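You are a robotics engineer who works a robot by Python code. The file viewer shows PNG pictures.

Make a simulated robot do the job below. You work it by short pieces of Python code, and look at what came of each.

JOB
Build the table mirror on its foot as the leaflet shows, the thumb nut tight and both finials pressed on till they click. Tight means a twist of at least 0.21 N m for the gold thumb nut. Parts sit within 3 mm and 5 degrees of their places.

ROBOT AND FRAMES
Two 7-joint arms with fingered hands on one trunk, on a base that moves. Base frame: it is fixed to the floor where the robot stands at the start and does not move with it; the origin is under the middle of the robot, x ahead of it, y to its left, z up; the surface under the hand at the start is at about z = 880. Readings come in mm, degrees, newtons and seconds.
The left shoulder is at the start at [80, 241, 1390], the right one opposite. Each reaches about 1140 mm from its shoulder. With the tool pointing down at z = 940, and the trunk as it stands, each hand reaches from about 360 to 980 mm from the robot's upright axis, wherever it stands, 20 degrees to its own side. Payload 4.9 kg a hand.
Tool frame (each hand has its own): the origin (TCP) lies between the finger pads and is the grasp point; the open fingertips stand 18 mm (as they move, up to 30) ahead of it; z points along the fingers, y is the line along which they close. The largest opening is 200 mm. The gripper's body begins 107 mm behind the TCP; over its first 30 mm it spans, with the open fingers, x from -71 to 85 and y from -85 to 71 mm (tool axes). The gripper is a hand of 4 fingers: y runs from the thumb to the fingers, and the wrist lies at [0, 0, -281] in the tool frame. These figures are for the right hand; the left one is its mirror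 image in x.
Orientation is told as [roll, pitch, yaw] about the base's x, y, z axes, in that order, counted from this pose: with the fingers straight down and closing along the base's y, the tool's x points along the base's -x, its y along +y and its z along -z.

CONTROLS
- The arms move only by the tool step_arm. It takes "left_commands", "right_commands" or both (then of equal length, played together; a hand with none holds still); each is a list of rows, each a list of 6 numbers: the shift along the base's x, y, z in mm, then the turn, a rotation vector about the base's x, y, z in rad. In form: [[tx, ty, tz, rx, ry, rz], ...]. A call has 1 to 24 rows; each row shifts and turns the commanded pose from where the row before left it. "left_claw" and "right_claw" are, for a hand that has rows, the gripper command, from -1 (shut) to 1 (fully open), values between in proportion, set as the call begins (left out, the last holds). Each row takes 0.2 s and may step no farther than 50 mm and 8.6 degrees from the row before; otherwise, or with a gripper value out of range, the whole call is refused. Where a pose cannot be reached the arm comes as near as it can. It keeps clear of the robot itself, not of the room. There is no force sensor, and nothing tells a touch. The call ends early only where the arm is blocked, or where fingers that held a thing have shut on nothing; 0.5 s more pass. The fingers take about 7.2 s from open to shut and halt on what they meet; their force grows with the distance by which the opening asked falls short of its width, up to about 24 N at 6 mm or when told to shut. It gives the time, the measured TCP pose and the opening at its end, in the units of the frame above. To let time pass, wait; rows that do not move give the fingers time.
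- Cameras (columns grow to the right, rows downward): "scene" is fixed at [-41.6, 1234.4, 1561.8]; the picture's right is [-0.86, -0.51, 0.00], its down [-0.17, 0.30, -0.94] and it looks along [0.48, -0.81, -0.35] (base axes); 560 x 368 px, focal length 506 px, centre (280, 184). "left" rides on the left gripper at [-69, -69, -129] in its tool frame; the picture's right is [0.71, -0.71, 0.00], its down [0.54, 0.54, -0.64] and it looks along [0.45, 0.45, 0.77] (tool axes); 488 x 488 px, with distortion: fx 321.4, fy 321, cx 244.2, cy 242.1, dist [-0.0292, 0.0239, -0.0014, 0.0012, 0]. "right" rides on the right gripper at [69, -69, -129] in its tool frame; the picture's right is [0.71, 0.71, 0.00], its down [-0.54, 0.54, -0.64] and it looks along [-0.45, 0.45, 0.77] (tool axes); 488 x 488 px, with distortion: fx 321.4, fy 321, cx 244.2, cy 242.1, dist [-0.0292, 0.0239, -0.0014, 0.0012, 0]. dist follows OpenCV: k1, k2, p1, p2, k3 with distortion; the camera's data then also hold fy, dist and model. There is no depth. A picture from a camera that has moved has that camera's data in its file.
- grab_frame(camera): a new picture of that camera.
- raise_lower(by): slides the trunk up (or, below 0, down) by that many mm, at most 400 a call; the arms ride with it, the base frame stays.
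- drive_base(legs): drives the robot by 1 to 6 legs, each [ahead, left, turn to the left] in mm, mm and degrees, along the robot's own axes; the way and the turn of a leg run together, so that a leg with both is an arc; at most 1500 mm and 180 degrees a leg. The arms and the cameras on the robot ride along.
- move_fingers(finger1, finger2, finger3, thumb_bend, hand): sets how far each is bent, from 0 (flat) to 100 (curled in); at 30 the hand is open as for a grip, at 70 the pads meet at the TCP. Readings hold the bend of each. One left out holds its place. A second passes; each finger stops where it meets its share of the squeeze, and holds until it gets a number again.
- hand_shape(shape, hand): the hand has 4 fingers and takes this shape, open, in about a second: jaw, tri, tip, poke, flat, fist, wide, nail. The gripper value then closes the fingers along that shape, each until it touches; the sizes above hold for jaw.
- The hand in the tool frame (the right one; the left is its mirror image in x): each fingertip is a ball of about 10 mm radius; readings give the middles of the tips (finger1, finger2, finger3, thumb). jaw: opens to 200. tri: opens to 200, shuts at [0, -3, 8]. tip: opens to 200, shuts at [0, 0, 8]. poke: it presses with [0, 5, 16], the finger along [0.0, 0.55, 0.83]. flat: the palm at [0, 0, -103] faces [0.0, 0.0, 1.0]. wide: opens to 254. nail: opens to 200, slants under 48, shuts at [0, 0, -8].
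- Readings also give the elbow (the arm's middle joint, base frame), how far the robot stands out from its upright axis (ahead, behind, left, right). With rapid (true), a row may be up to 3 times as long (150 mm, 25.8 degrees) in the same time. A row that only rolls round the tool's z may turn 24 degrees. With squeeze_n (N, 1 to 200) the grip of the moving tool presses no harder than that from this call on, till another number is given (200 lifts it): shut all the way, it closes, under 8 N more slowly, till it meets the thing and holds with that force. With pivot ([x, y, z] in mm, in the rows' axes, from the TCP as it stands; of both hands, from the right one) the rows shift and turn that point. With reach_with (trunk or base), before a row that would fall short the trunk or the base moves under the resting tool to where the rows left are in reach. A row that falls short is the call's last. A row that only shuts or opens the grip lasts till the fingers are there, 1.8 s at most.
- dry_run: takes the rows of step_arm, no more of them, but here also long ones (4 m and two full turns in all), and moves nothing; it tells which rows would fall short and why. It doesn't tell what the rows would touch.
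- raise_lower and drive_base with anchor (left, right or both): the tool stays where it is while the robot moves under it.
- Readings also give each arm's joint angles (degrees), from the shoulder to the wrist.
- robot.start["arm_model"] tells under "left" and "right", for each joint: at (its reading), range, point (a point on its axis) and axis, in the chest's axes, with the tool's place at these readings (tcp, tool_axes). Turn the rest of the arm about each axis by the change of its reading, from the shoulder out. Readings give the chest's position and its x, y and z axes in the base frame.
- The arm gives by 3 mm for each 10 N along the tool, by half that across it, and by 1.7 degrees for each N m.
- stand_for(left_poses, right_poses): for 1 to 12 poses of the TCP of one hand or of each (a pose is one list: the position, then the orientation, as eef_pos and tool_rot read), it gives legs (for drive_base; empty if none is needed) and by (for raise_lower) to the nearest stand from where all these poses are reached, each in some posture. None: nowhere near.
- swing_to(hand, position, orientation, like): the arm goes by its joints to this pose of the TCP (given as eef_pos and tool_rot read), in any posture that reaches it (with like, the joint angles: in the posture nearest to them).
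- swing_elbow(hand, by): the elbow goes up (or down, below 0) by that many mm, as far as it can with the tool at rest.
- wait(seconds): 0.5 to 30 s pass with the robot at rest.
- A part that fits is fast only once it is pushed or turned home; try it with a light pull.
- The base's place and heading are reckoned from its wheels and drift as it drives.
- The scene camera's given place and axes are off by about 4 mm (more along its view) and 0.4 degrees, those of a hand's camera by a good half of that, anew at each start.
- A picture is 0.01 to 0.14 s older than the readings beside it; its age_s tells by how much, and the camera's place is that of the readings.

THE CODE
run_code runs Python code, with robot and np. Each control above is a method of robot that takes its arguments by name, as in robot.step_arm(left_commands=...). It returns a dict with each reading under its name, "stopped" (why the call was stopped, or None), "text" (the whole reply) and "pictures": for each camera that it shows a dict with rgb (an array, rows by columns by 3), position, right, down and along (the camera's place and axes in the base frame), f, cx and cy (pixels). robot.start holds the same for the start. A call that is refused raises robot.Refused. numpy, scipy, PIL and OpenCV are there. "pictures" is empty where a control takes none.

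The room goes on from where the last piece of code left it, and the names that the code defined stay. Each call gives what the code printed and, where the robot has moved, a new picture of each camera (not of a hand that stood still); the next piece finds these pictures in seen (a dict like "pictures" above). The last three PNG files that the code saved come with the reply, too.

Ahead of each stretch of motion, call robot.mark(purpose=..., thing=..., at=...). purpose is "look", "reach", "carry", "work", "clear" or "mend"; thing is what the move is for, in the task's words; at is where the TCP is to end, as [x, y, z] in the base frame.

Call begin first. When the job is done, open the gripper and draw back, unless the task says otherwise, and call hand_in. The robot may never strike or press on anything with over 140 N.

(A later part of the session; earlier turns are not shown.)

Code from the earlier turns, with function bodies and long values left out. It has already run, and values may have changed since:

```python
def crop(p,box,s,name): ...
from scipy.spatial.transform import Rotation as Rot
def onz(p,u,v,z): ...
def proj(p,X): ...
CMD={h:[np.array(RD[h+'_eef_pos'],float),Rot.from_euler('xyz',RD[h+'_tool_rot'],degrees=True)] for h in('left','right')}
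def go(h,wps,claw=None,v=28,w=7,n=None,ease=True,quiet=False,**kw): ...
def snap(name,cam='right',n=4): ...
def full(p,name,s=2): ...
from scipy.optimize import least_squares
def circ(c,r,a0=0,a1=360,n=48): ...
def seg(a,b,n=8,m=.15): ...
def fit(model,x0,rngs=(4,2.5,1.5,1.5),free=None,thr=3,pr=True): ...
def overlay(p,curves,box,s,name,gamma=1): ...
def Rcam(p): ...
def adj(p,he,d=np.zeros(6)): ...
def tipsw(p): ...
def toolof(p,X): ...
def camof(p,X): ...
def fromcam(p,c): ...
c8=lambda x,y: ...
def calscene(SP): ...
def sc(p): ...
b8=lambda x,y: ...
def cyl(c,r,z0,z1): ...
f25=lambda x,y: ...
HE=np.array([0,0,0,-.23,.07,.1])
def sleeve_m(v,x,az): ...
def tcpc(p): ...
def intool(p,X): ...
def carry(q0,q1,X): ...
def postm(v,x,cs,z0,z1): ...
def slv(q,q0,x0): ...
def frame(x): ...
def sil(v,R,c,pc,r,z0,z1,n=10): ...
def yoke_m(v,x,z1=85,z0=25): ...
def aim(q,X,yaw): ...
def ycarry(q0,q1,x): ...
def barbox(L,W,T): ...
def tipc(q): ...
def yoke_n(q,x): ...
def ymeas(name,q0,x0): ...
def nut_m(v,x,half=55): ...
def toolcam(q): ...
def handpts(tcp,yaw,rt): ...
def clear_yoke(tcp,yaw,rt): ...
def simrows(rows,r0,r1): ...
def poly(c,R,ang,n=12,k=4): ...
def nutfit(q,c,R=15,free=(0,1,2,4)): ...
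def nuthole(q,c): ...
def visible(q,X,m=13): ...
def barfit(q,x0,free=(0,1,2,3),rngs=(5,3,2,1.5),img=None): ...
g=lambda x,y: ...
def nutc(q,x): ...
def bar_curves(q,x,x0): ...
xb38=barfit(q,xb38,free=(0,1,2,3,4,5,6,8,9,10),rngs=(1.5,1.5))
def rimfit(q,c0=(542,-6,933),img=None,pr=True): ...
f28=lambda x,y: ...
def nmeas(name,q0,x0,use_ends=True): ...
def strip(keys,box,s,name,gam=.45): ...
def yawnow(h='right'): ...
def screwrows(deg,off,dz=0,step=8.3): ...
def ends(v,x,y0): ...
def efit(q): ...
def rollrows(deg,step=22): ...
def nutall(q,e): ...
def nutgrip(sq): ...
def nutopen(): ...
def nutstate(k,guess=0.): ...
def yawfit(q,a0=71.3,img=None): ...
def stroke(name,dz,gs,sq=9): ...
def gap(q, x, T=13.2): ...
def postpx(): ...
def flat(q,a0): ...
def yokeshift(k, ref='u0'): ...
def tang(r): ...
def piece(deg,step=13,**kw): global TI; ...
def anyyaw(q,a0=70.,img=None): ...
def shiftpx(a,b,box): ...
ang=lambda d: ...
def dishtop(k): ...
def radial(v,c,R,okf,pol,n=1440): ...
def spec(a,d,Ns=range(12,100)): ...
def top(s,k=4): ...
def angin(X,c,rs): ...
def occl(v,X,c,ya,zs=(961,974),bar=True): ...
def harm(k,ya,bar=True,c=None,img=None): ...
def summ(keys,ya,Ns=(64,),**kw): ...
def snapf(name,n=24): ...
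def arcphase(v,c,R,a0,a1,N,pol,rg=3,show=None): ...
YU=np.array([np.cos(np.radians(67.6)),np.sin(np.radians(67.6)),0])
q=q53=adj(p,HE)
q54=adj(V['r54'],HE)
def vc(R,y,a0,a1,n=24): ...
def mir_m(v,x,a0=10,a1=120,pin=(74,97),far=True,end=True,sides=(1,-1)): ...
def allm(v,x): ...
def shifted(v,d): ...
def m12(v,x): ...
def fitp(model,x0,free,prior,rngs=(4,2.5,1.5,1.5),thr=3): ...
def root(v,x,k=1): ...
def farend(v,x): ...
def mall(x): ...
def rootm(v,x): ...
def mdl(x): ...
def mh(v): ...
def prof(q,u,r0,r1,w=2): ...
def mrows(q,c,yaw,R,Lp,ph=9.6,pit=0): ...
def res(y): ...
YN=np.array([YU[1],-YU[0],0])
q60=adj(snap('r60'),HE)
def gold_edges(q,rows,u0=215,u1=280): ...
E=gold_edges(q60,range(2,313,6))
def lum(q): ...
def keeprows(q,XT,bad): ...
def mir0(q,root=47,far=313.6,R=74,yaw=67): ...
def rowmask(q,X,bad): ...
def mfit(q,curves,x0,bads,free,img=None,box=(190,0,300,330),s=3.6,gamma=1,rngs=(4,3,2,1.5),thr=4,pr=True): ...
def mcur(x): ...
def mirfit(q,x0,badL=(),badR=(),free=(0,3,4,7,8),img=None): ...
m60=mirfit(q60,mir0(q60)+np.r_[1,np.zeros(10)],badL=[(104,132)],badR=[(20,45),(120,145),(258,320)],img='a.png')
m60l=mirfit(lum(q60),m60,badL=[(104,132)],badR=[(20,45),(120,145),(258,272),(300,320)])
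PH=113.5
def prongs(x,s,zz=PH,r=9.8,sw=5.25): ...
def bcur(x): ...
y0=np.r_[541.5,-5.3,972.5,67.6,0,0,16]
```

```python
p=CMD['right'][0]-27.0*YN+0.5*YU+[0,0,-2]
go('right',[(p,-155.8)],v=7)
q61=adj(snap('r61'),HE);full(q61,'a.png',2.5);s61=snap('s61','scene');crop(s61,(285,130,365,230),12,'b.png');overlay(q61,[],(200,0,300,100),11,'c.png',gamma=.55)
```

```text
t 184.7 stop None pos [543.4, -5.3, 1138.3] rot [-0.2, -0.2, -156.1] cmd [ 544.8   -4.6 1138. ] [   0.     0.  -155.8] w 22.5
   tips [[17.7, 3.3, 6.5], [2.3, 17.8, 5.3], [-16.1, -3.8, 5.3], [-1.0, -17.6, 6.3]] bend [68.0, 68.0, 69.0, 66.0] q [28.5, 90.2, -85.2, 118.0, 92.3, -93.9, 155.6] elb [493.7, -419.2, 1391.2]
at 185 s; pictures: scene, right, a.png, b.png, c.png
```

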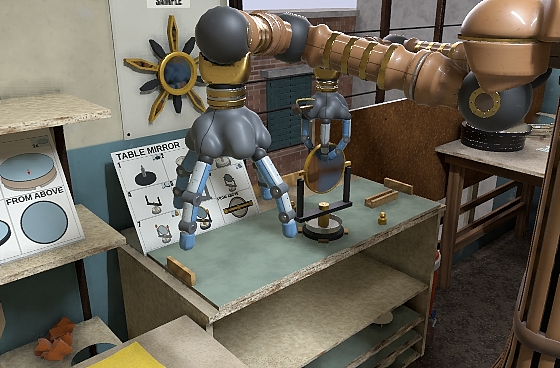

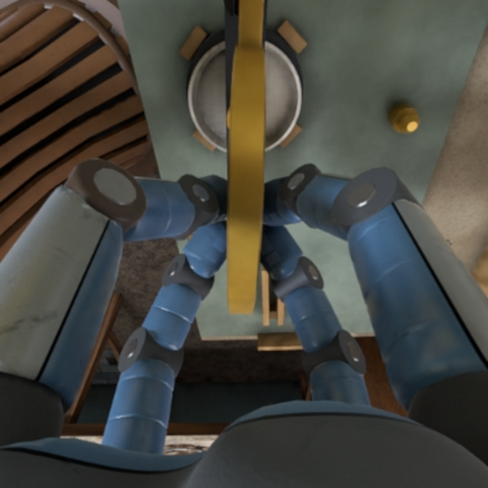

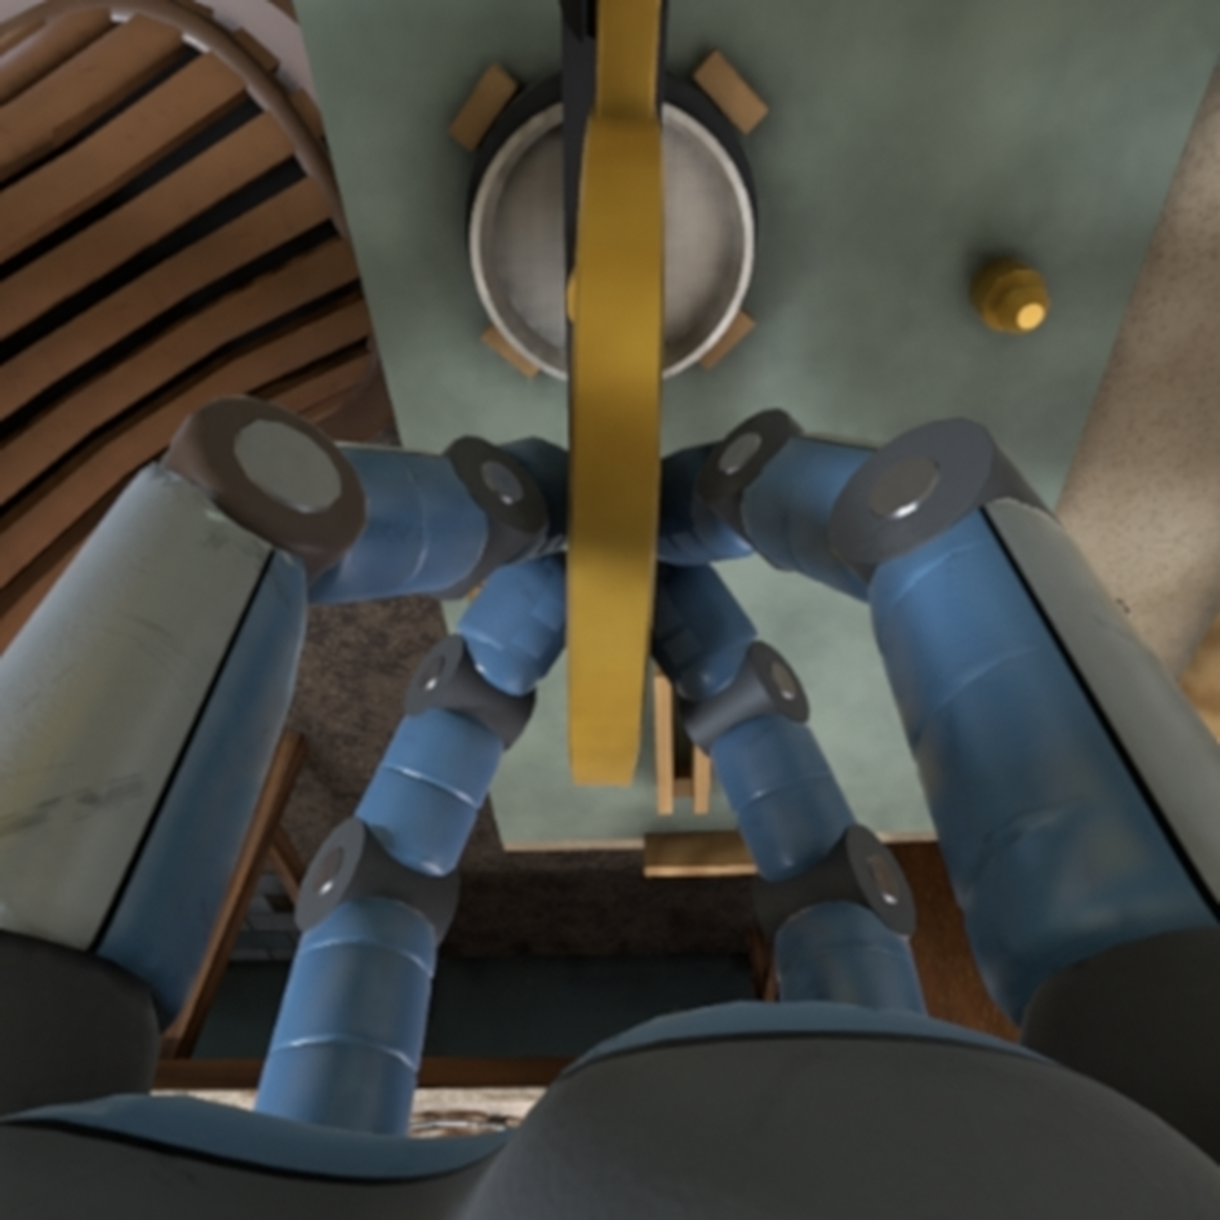

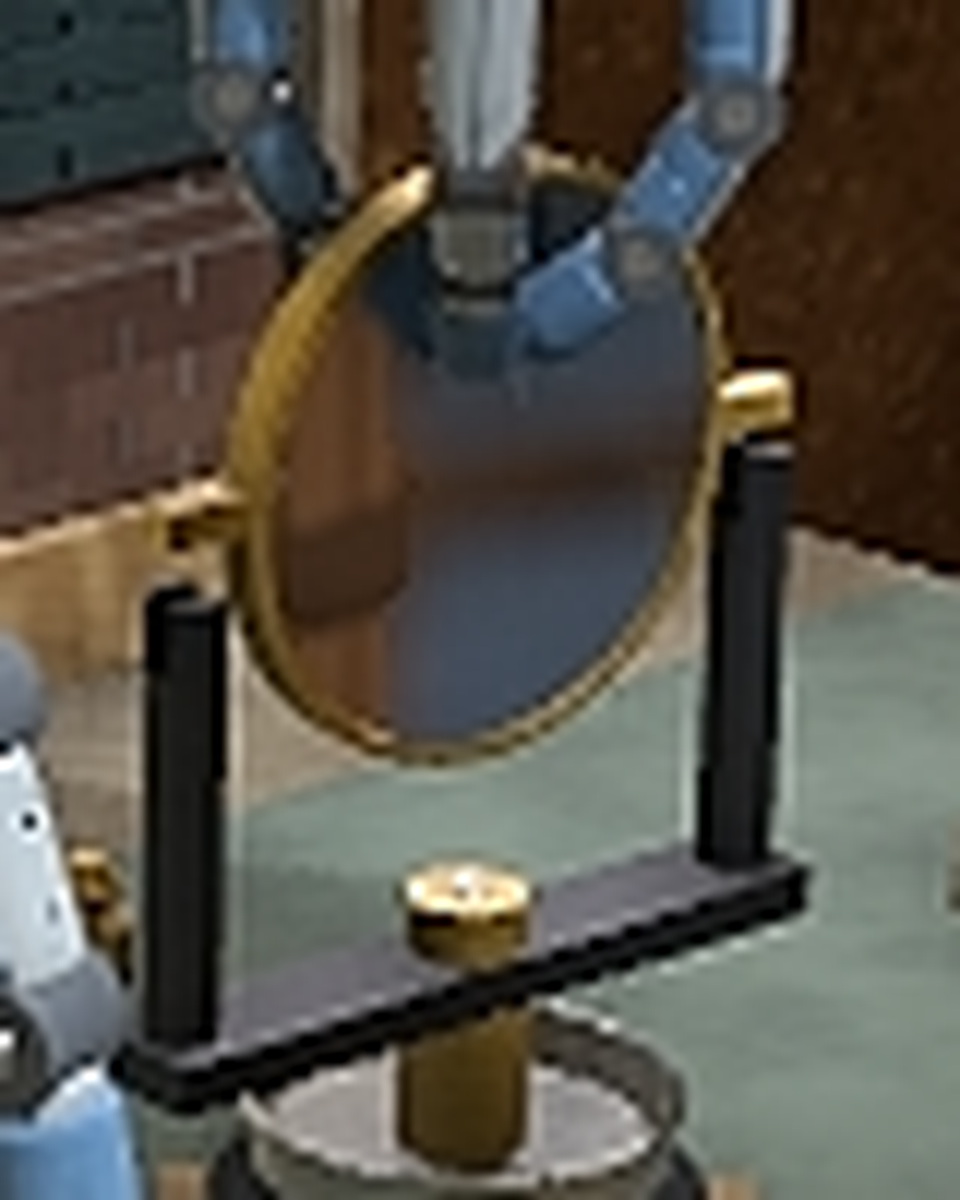

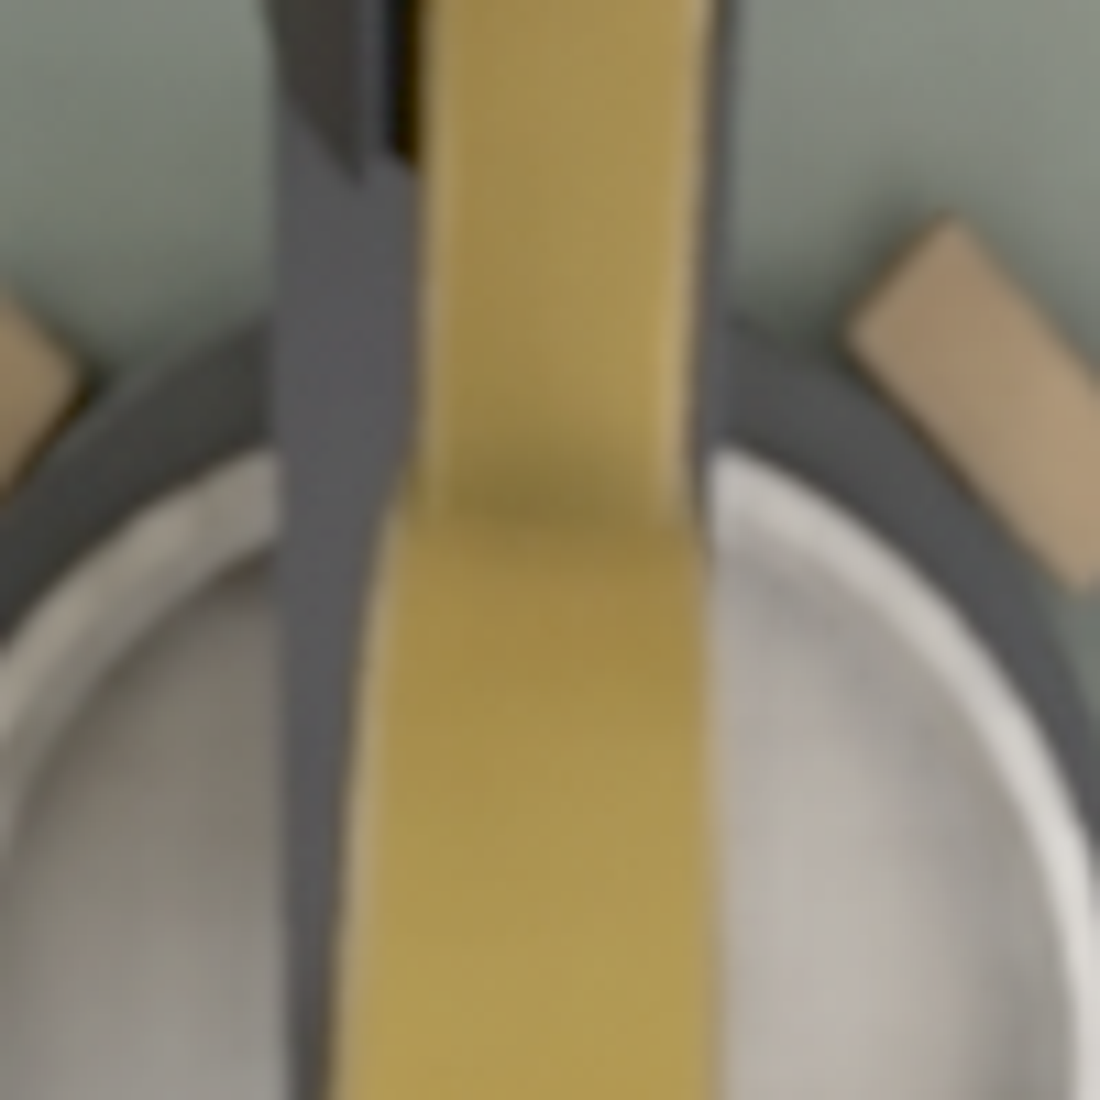

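```python
def ycur(x):
    F,Rm,c=frame(x)
    return bcur(x)+[F(circ([x[7],x[8],-39.5],56.45,30,150,40)),F(circ([x[7],x[8],-39.5],56.45,210,330,40))]
y0=np.r_[541.5,-5.3,972.5,67.6,0,0,15.8,0,0]
y60=mfit(lum(q60),bcur,y0,[[(0,18),(28,42),(98,140),(172,999)],[(24,40),(50,999)]],(0,3,6),'a.png',(150,0,300,180),6,.6)
y61=mfit(lum(q61),bcur,y0,[[(0,8),(28,42),(104,999)],[(28,42),(47,999)]],(0,3,6),'b.png',(170,0,320,180),6,.6)
m61=mirfit(q61,mir0(q61)+np.r_[1,np.zeros(10)],badL=[(104,132)],badR=[(258,275)],img='c.png')
m61l=mirfit(lum(q61),m61,badL=[(104,132)],badR=[(258,275)])
def ac(X): return (np.array(X[:3])-[541.5,-5.3,0])@YN
def al(X): return (np.array(X[:3])-[541.5,-5.3,0])@YU
def ends(x,z=0):
    F,Rm,c=frame(x);return np.round([ac(Rm@[s*91.2,0,z]+c) for s in(1,-1)],2).tolist()
for n_,x in dict(y60=y60,y61=y61,m60=m60,m60l=m60l,m61=m61,m61l=m61l).items(): print(n_,ends(x),round(al(x),2))
def hprof(q,v,u0,u1,w=1):
    a=lum(q)['rgb'][v-w:v+w+1,u0:u1,0].mean(0);print(v,[(u0+i,int(round(x))) for i,x in enumerate(a)])
hprof(q61,6,220,272);hprof(q60,4,165,222);hprof(q60,273,210,232)
```

```text
fit [541.28, -5.3, 972.5, 67.92, 0.0, 0.0, 15.88, 0.0, 0.0] n 50 mad px 0.08
fit [540.53, -5.3, 972.5, 67.88, 0.0, 0.0, 14.72, 0.0, 0.0] n 38 mad px 0.09
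fit [543.57, -4.77, 1099.68, 67.28, -0.61, 0.0, 74.0, 13.17, 10.3, 9.6, 98.0] n 152 mad px 0.37
fit [543.49, -4.77, 1099.68, 67.23, -0.6, 0.0, 74.0, 13.22, 10.3, 9.6, 98.0] n 144 mad px 0.40
y60 [-0.71, 0.3] -0.08
y61 [-1.35, -0.45] -0.37
m60 [27.14, 27.0] -0.65
m60l [27.17, 25.54] -0.95
m61 [2.22, 1.2] 1.27
m61l [2.23, 1.05] 1.25
6 [(220, 70), (221, 70), (222, 70), (223, 67), (224, 50), (225, 28), (226, 19), (227, 18), (228, 18), (229, 17), (230, 17), (231, 16), (232, 19), (233, 24), (234, 18), (235, 7), (236, 3), (237, 8), (238, 32), (239, 62), (240, 81), (241, 83), (242, 81), (243, 81), (244, 82), (245, 84), (246, 84), (247, 85), (248, 85), (249, 86), (250, 87), (251, 88), (252, 88), (253, 89), (254, 88), (255, 89), (256, 89), (257, 89), (258, 90), (259, 91), (260, 92), (261, 94), (262, 93), (263, 75), (264, 48), (265, 35), (266, 43), (267, 61), (268, 75), (269, 77), (270, 77), (271, 78)]
4 [(165, 73), (166, 72), (167, 73), (168, 72), (169, 68), (170, 55), (171, 35), (172, 22), (173, 18), (174, 19), (175, 18), (176, 19), (177, 18), (178, 15), (179, 13), (180, 11), (181, 9), (182, 7), (183, 6), (184, 4), (185, 3), (186, 3), (187, 3), (188, 3), (189, 4), (190, 5), (191, 5), (192, 5), (193, 5), (194, 5), (195, 4), (196, 5), (197, 4), (198, 4), (199, 4), (200, 8), (201, 15), (202, 18), (203, 18), (204, 19), (205, 18), (206, 19), (207, 24), (208, 43), (209, 60), (210, 65), (211, 64), (212, 59), (213, 50), (214, 40), (215, 31), (216, 25), (217, 24), (218, 25), (219, 26), (220, 26), (221, 27)]
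273 [(210, 67), (211, 66), (212, 69), (213, 80), (214, 93), (215, 89), (216, 64), (217, 47), (218, 45), (219, 46), (220, 70), (221, 110), (222, 128), (223, 130), (224, 130), (225, 130), (226, 128), (227, 123), (228, 123), (229, 126), (230, 129), (231, 129)]
at 185 s; pictures: a.png, b.png, c.png
```

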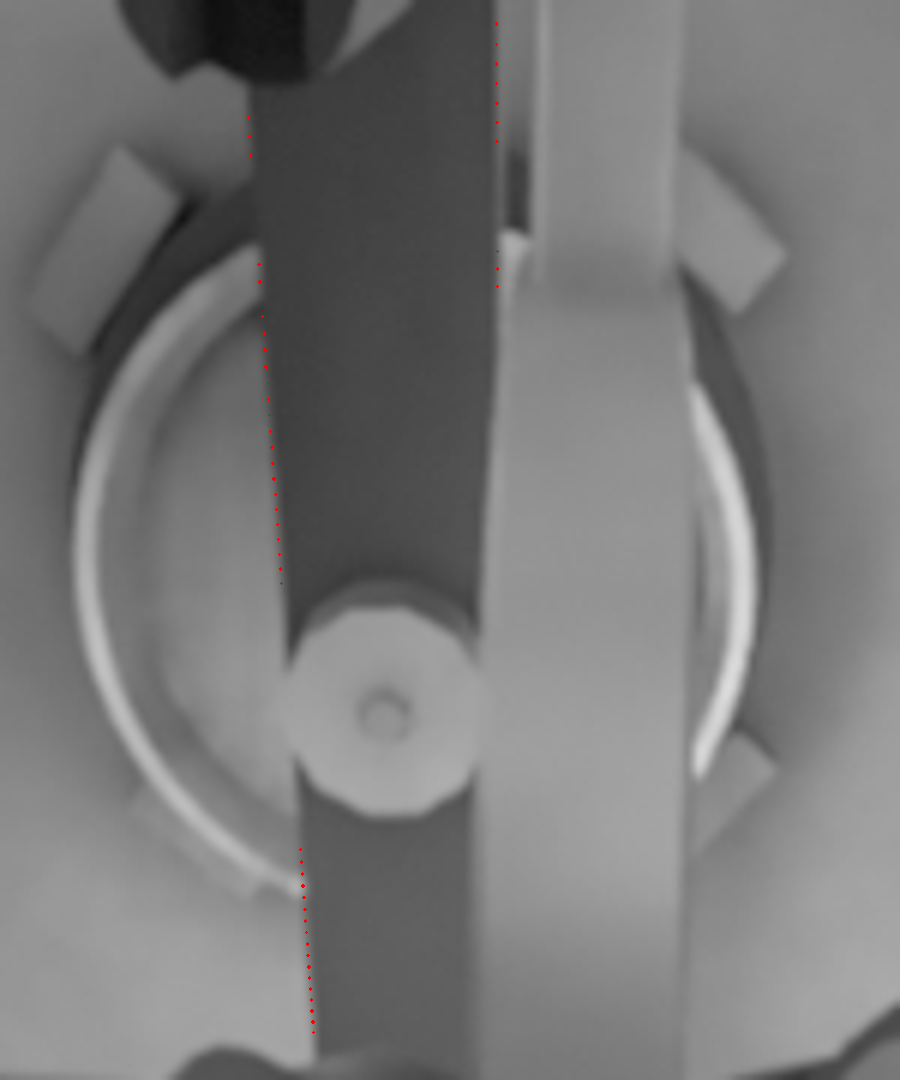

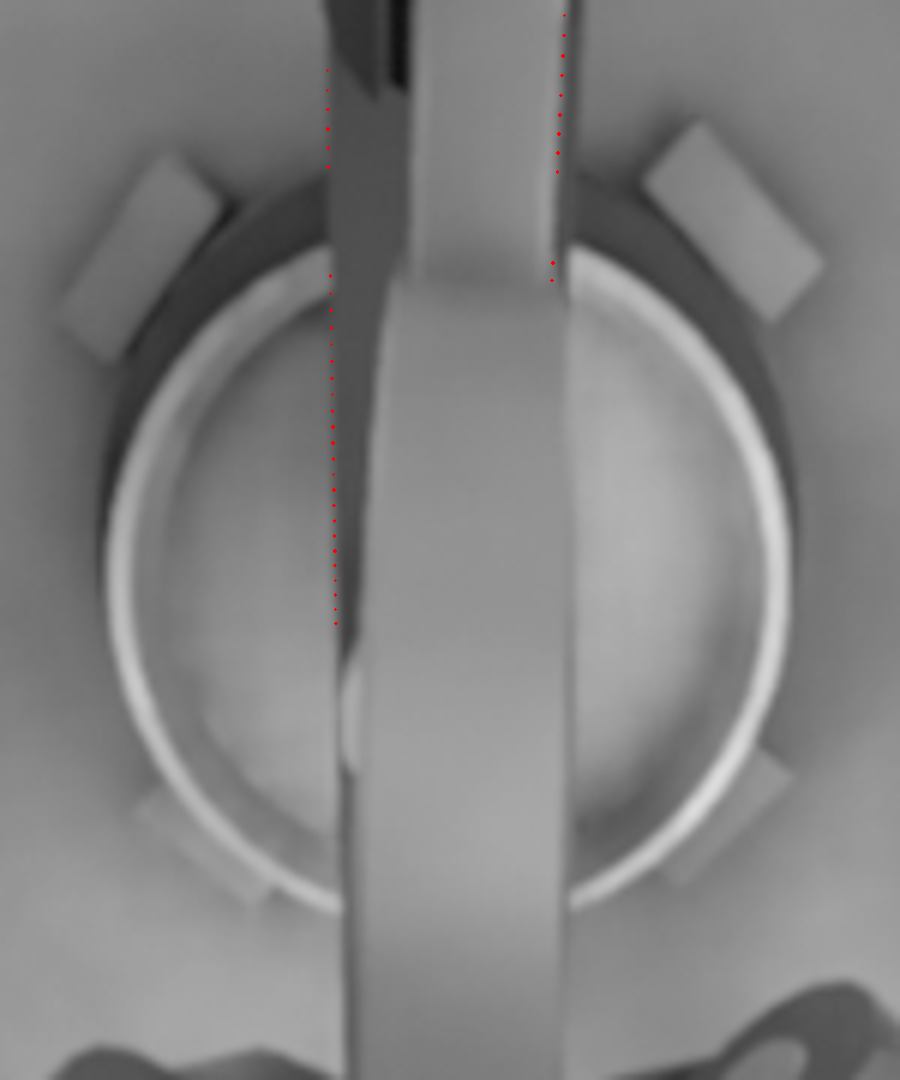

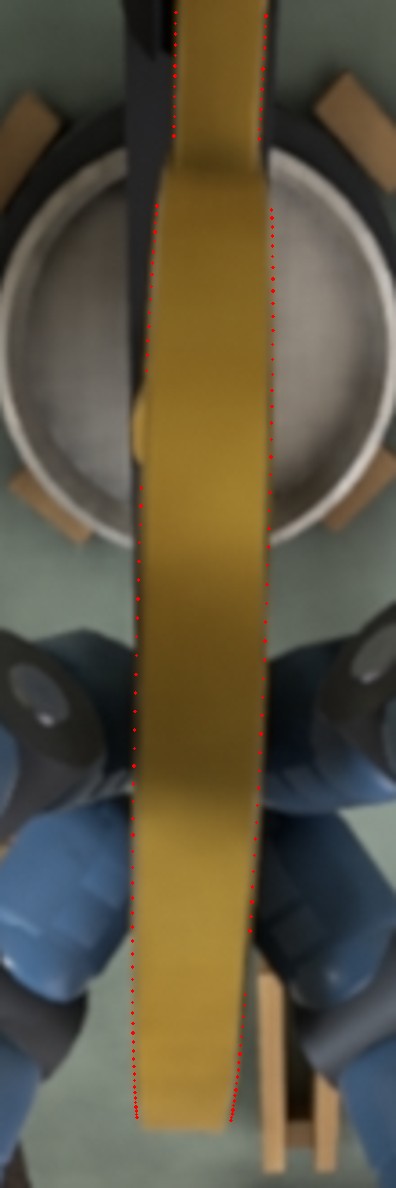

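```python
def bp(q,u,v,z): X=onz(q,np.array([[u,v]]),z);X=np.array(X).reshape(-1);return round(ac(X),2),round(al(X),2)
print('q60 near',bp(q60,178.3,4,1086),bp(q60,200.6,4,1086),'outer',bp(q60,170.5,4,1086),bp(q60,208,4,1086),'far',bp(q60,215.7,273,1086),bp(q60,220.5,273,1086))
print('q61 near',bp(q61,232.2,6,1086),'pin',bp(q61,238.4,6,1104.5),bp(q61,263.5,6,1104.5),'tip',bp(q61,232.2,16.8,1086))
y61=mfit(lum(q61),bcur,y60,[[(0,8),(28,42),(104,999)],[(-9,999)]],(0,3));print(ends(y61))
print(rimfit(q60),rimfit(q61))
overlay(q54,prongs(y0,-1),(165,20,245,110),12,'a.png',gamma=.55)
hprof(q54,78,176,224);hprof(q54,91,180,220)
overlay(q53,prongs(y0,-1),(210,260,260,310),18,'b.png',gamma=.55);hprof(q53,286,219,250)
```

```text
Traceback (most recent call last):
  File "code101", line 2, in <module>
    print('q60 near',bp(q60,178.3,4,1086),bp(q60,200.6,4,1086),'outer',bp(q60,170.5,4,1086),bp(q60,208,4,1086),'far',bp(q60,215.7,273,1086),bp(q60,220.5,273,1086))
                     ~~^^^^^^^^^^^^^^^^^^
  File "code101", line 1, in bp
    def bp(q,u,v,z): X=onz(q,np.array([[u,v]]),z);X=np.array(X).reshape(-1);return round(ac(X),2),round(al(X),2)
                       ~~~^^^^^^^^^^^^^^^^^^^^^^^
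TypeError: onz() missing 1 required positional argument: 'z'
at 185 s; pictures: none, as the robot has not moved
```

```python
def bp(q,u,v,z): X=np.array(onz(q,u,v,z)).reshape(-1);return float(round(ac(X),2)),float(round(al(X),2))
print('q60 near',bp(q60,178.3,4,1086),bp(q60,200.6,4,1086),'outer',bp(q60,170.5,4,1086),bp(q60,208,4,1086),'far',bp(q60,215.7,273,1086),bp(q60,220.5,273,1086))
print('q61 near',bp(q61,232.2,6,1086),'pin',bp(q61,238.4,6,1104.5),bp(q61,263.5,6,1104.5),'tip',bp(q61,232.2,16.8,1086))
y61=mfit(lum(q61),bcur,y60,[[(0,8),(28,42),(104,999)],[(-9,999)]],(0,3));print(ends(y61))
print(rimfit(q60),rimfit(q61))
overlay(q54,prongs(y0,-1),(165,20,245,110),12,'a.png',gamma=.55)
hprof(q54,78,176,224);hprof(q54,91,180,220)
overlay(q53,prongs(y0,-1),(210,260,260,310),18,'b.png',gamma=.55);hprof(q53,286,219,250)
```

```text
q60 near (-6.17, 85.92) (4.15, 86.15) outer (-9.78, 85.83) (7.57, 86.23) far (5.41, -90.91) (9.33, -90.8)
q61 near (-6.12, 88.06) pin (-2.96, 89.31) (7.39, 89.55) tip (-6.12, 83.99)
fit [541.75, -5.3, 972.5, 67.82, 0.0, 0.0, 15.88, 0.0, 0.0] n 29 mad px 0.08
[-0.12, 0.58]
fit [541.53, -6.87, 933.09] n 103 mad px 0.08
fit [542.53, -5.5, 932.97] n 132 mad px 0.06
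[541.5  -6.9 933.1] [542.5  -5.5 933. ]
78 [(176, 122), (177, 103), (178, 72), (179, 56), (180, 56), (181, 57), (182, 57), (183, 57), (184, 57), (185, 56), (186, 53), (187, 43), (188, 29), (189, 24), (190, 23), (191, 22), (192, 19), (193, 17), (194, 16), (195, 16), (196, 17), (197, 17), (198, 17), (199, 17), (200, 17), (201, 17), (202, 16), (203, 15), (204, 13), (205, 12), (206, 10), (207, 8), (208, 10), (209, 27), (210, 48), (211, 55), (212, 55), (213, 54), (214, 54), (215, 54), (216, 54), (217, 53), (218, 54), (219, 66), (220, 94), (221, 118), (222, 127), (223, 127)]
91 [(180, 119), (181, 110), (182, 93), (183, 72), (184, 59), (185, 56), (186, 54), (187, 48), (188, 42), (189, 60), (190, 93), (191, 116), (192, 123), (193, 124), (194, 124), (195, 124), (196, 122), (197, 117), (198, 110), (199, 106), (200, 103), (201, 98), (202, 95), (203, 95), (204, 96), (205, 97), (206, 98), (207, 101), (208, 103), (209, 95), (210, 67), (211, 52), (212, 53), (213, 52), (214, 52), (215, 61), (216, 88), (217, 119), (218, 131), (219, 130)]
286 [(219, 104), (220, 98), (221, 74), (222, 55), (223, 51), (224, 51), (225, 51), (226, 58), (227, 76), (228, 88), (229, 90), (230, 90), (231, 91), (232, 92), (233, 92), (234, 92), (235, 91), (236, 90), (237, 89), (238, 89), (239, 87), (240, 76), (241, 62), (242, 55), (243, 54), (244, 54), (245, 55), (246, 62), (247, 72), (248, 76), (249, 76)]
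at 185 s; pictures: a.png, b.png
```

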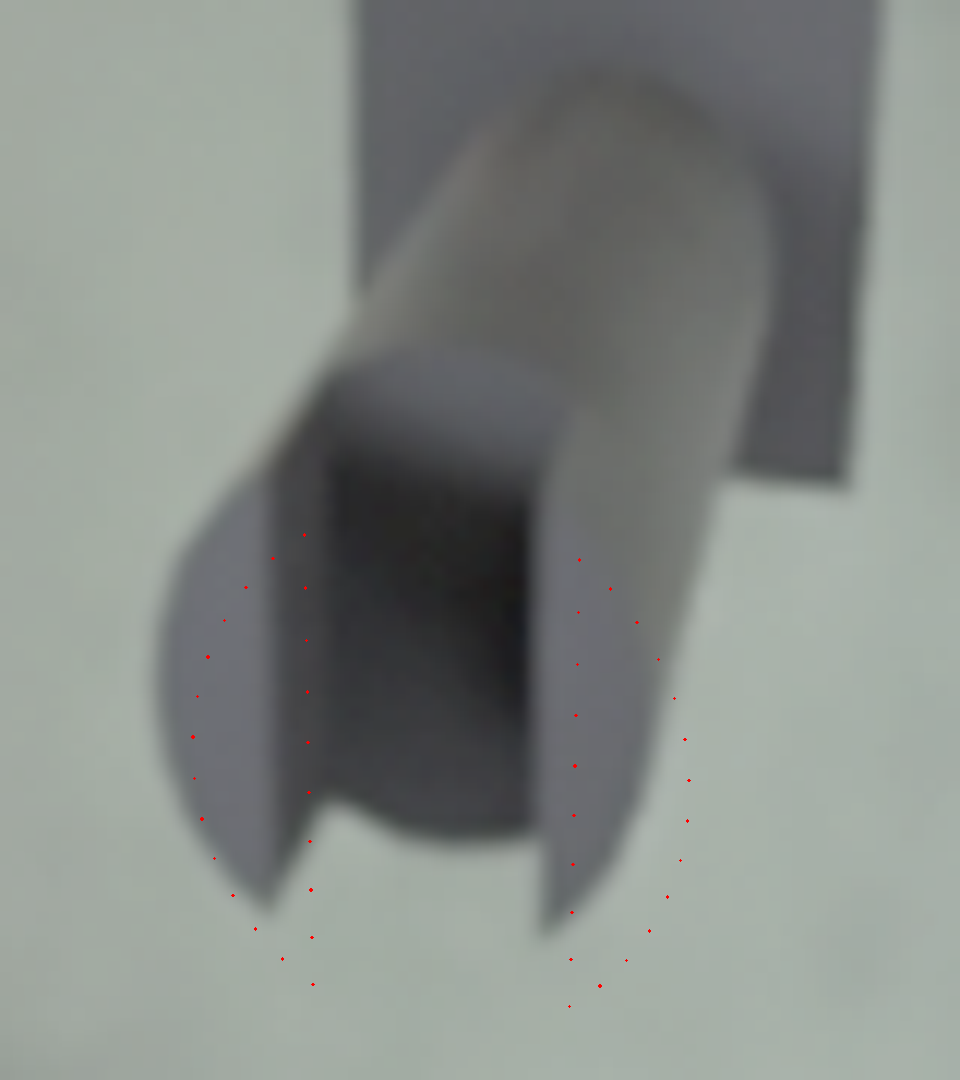

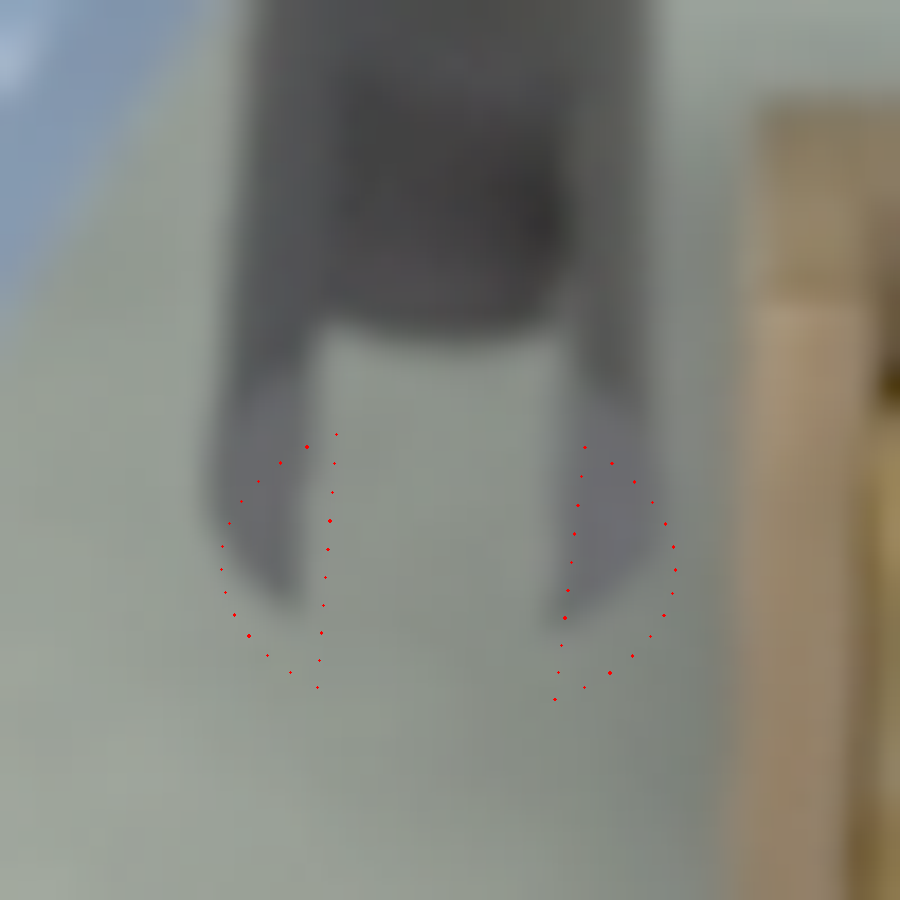

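```python
s61=snap('s61','scene',12);S61=sc(s61)
def yoke_all(x,zz=PH):
    F,Rm,c=frame(x);L=[]
    for s in(1,-1): L+=prongs(x,s,zz)+[F(l) for l in sil(S61,Rm,c,np.array([s*91.2,0]),9.8,5,zz,20)]
    return L+[F(circ([0,0,14.5],15.2))]+bcur(x)
def postcur(x):
    F,Rm,c=frame(x);return [F(l) for s in(1,-1) for l in sil(S61,Rm,c,np.array([s*91.2,0]),x[7],10,52,20)]
yS=mfit(lum(S61),postcur,np.r_[542.2,-4.7,972.5,67.8,0,0,15.9,9.8],[()]*4,(0,3,7),rngs=(2,1.5,1.5))
mS=m61.copy();mS[:2]+=yS[:2]-[541.5,-4.2]
overlay(S61,yoke_all(yS)+allm(S61,mS),(290,140,360,225),15,'a.png',.8)
crop(S61,(292,164,316,188),40,'b.png');crop(S61,(336,154,360,178),40,'c.png')
print(ac(q61['position']),al(q61['position']),q61['position'])
```

```text
fit [539.14, -4.7, 972.5, 68.44, 0.0, 0.0, 15.9, 9.48] n 79 mad px 0.09
-0.13250106322366784 99.77816616609188 [ 579.4   87.  1267.9]
at 185 s; pictures: a.png, b.png, c.png
```

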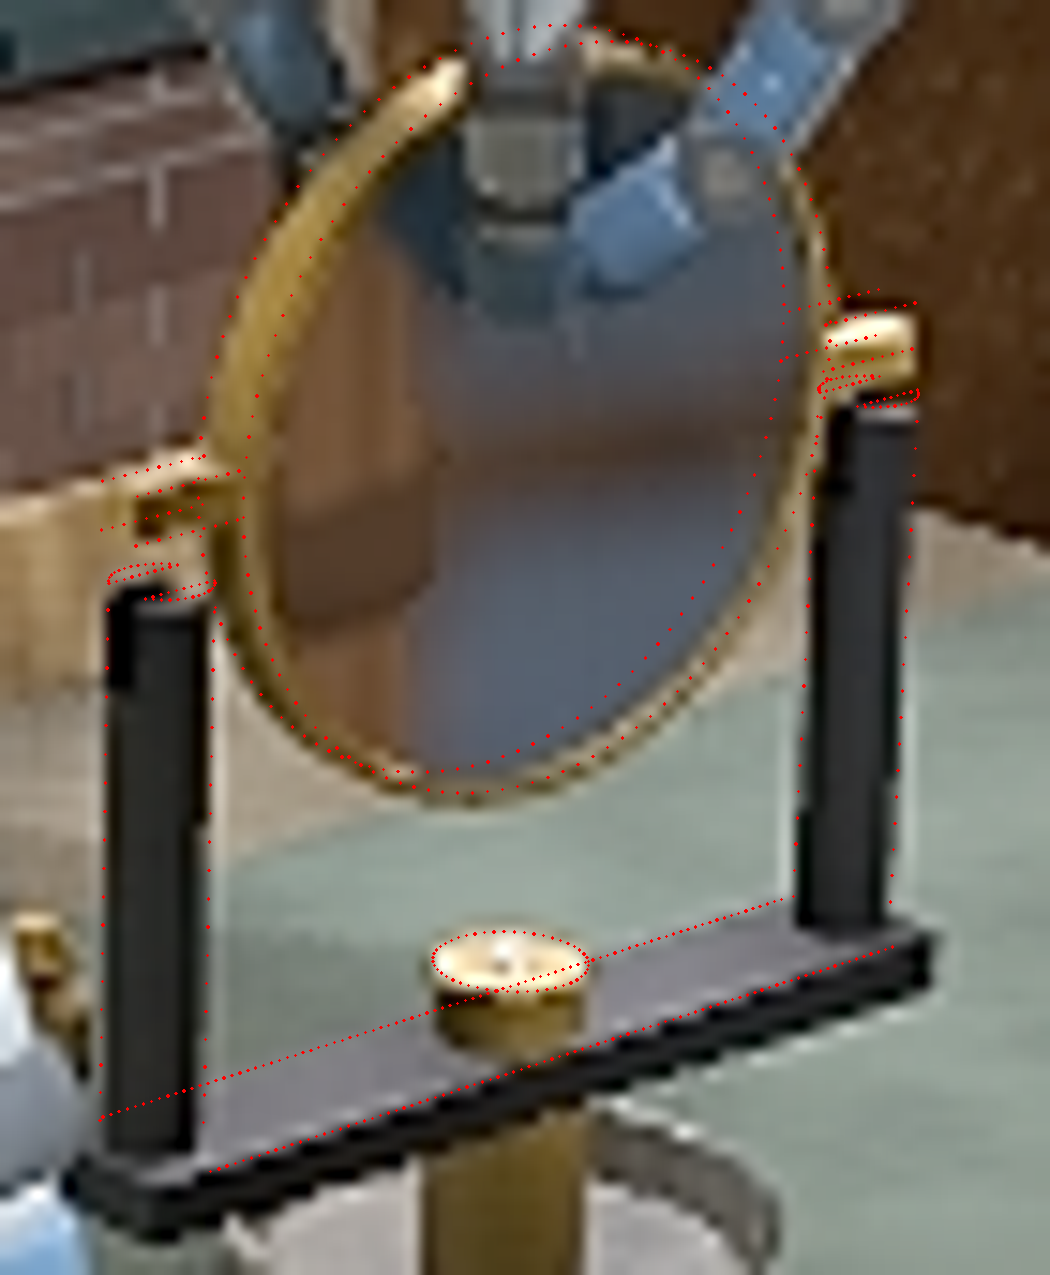

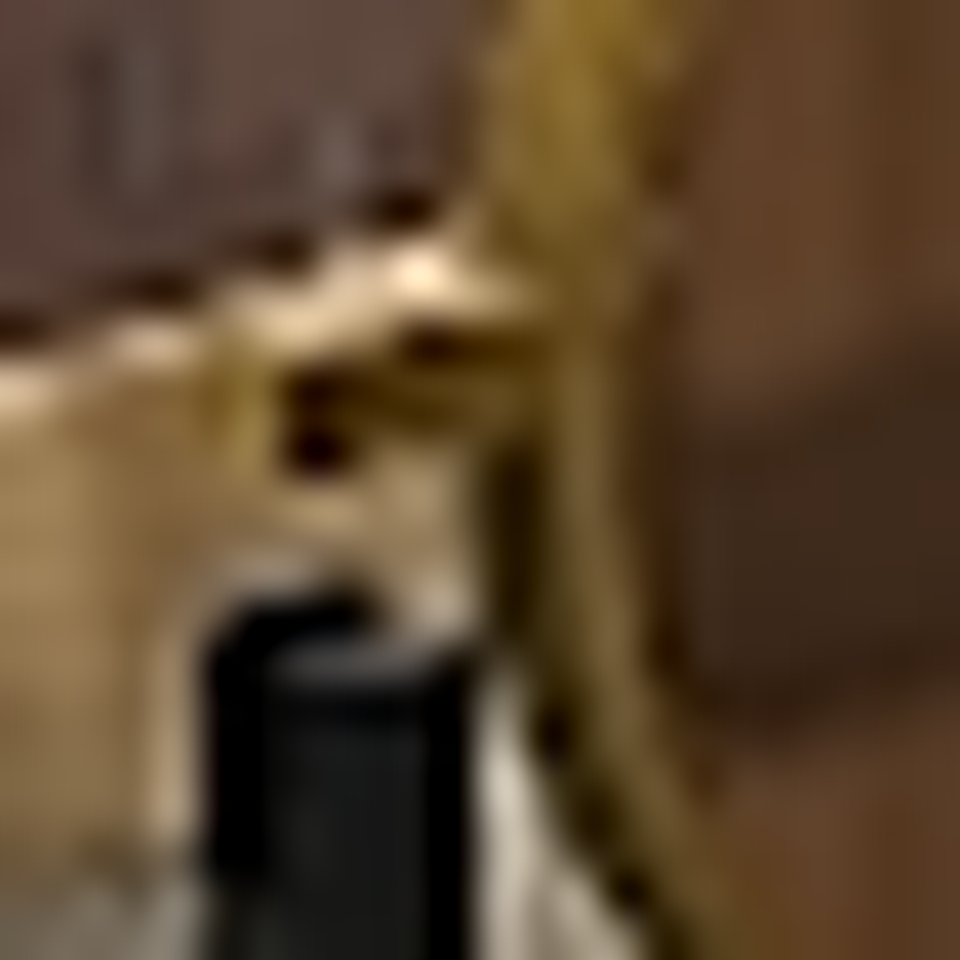

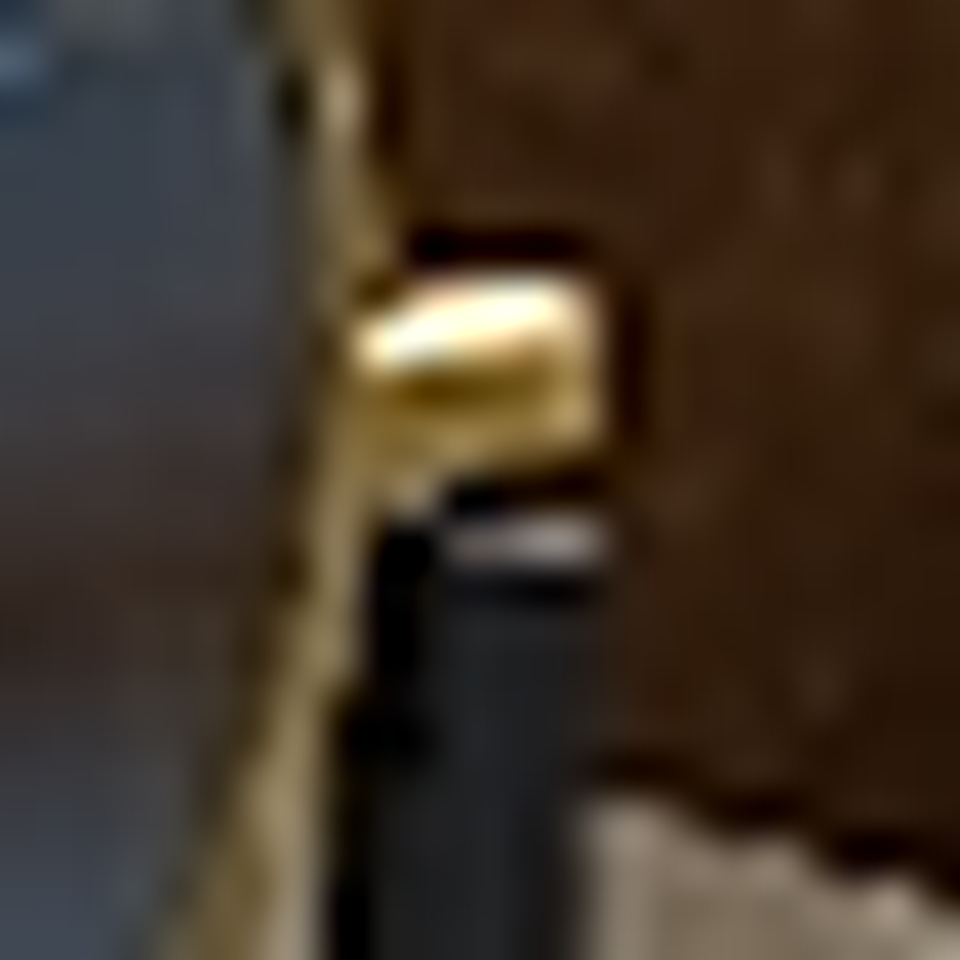

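```python
def nudge(a=0,l=0,z=0,yaw=0,pit=0,n=3,**kw):
    p=CMD['right'][0]+a*YN+l*YU+[0,0,z];R=Rot.from_rotvec(np.radians(np.array([0,0,yaw])-pit*YN))*CMD['right'][1]
    return go('right',[(p,R)],n=n,**kw)
nudge(-2.3,1.3,-6.5,.65,1.5,n=4)
q62=adj(snap('r62',n=8),HE);s62=snap('s62','scene',8);crop(s62,(285,130,365,230),12,'b.png');overlay(q62,[],(200,0,300,100),11,'c.png',gamma=.55)
hprof(q62,6,220,275)
y62=mfit(lum(q62),bcur,y61,[[(0,8),(28,42),(104,999)],[(-9,999)]],(0,3),rngs=(2.5,1.5,1.5));print(ends(y62))
x=m61.copy();x[:3]=carry(q61,q62,m61[:3]);x[3]+=.6
m62=mirfit(q62,x,badL=[(104,132)],badR=[(258,275)],img='a.png');print(ends(m62),al(m62),al(rimfit(q62)))
```

```text
t 186.0 stop None pos [542.3, -3.5, 1131.8] rot [1.0, -1.0, -155.1] cmd [ 543.2   -2.6 1131.5] [   1.    -1.1 -155.2] w 22.5
   tips [[17.7, 3.3, 6.5], [2.3, 17.8, 5.3], [-16.1, -3.8, 5.3], [-1.0, -17.6, 6.3]] bend [68.0, 68.0, 69.0, 66.0] q [27.4, 90.1, -86.2, 117.2, 92.1, -94.6, 155.0] elb [497.6, -410.7, 1390.7]
6 [(220, 63), (221, 63), (222, 62), (223, 61), (224, 61), (225, 58), (226, 47), (227, 35), (228, 29), (229, 20), (230, 12), (231, 10), (232, 9), (233, 8), (234, 7), (235, 6), (236, 6), (237, 8), (238, 28), (239, 54), (240, 72), (241, 75), (242, 74), (243, 74), (244, 74), (245, 75), (246, 75), (247, 76), (248, 76), (249, 77), (250, 78), (251, 78), (252, 79), (253, 80), (254, 80), (255, 80), (256, 81), (257, 82), (258, 82), (259, 83), (260, 84), (261, 88), (262, 89), (263, 74), (264, 42), (265, 22), (266, 20), (267, 21), (268, 22), (269, 23), (270, 24), (271, 33), (272, 54), (273, 69), (274, 73)]
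fit [541.41, -5.3, 972.5, 68.11, 0.0, 0.0, 15.88, 0.0, 0.0] n 25 mad px 0.05
[-0.9, 0.74]
fit [542.68, -3.99, 1092.56, 68.69, -1.32, 0.0, 74.0, 13.56, 10.23, 9.6, 98.0] n 140 mad px 0.19
fit [541.85, -6.12, 932.76] n 132 mad px 0.07
[-1.14, 2.32] 1.658976732881521 -0.6287262181560073
at 186 s; pictures: scene, right, b.png, c.png, a.png
```

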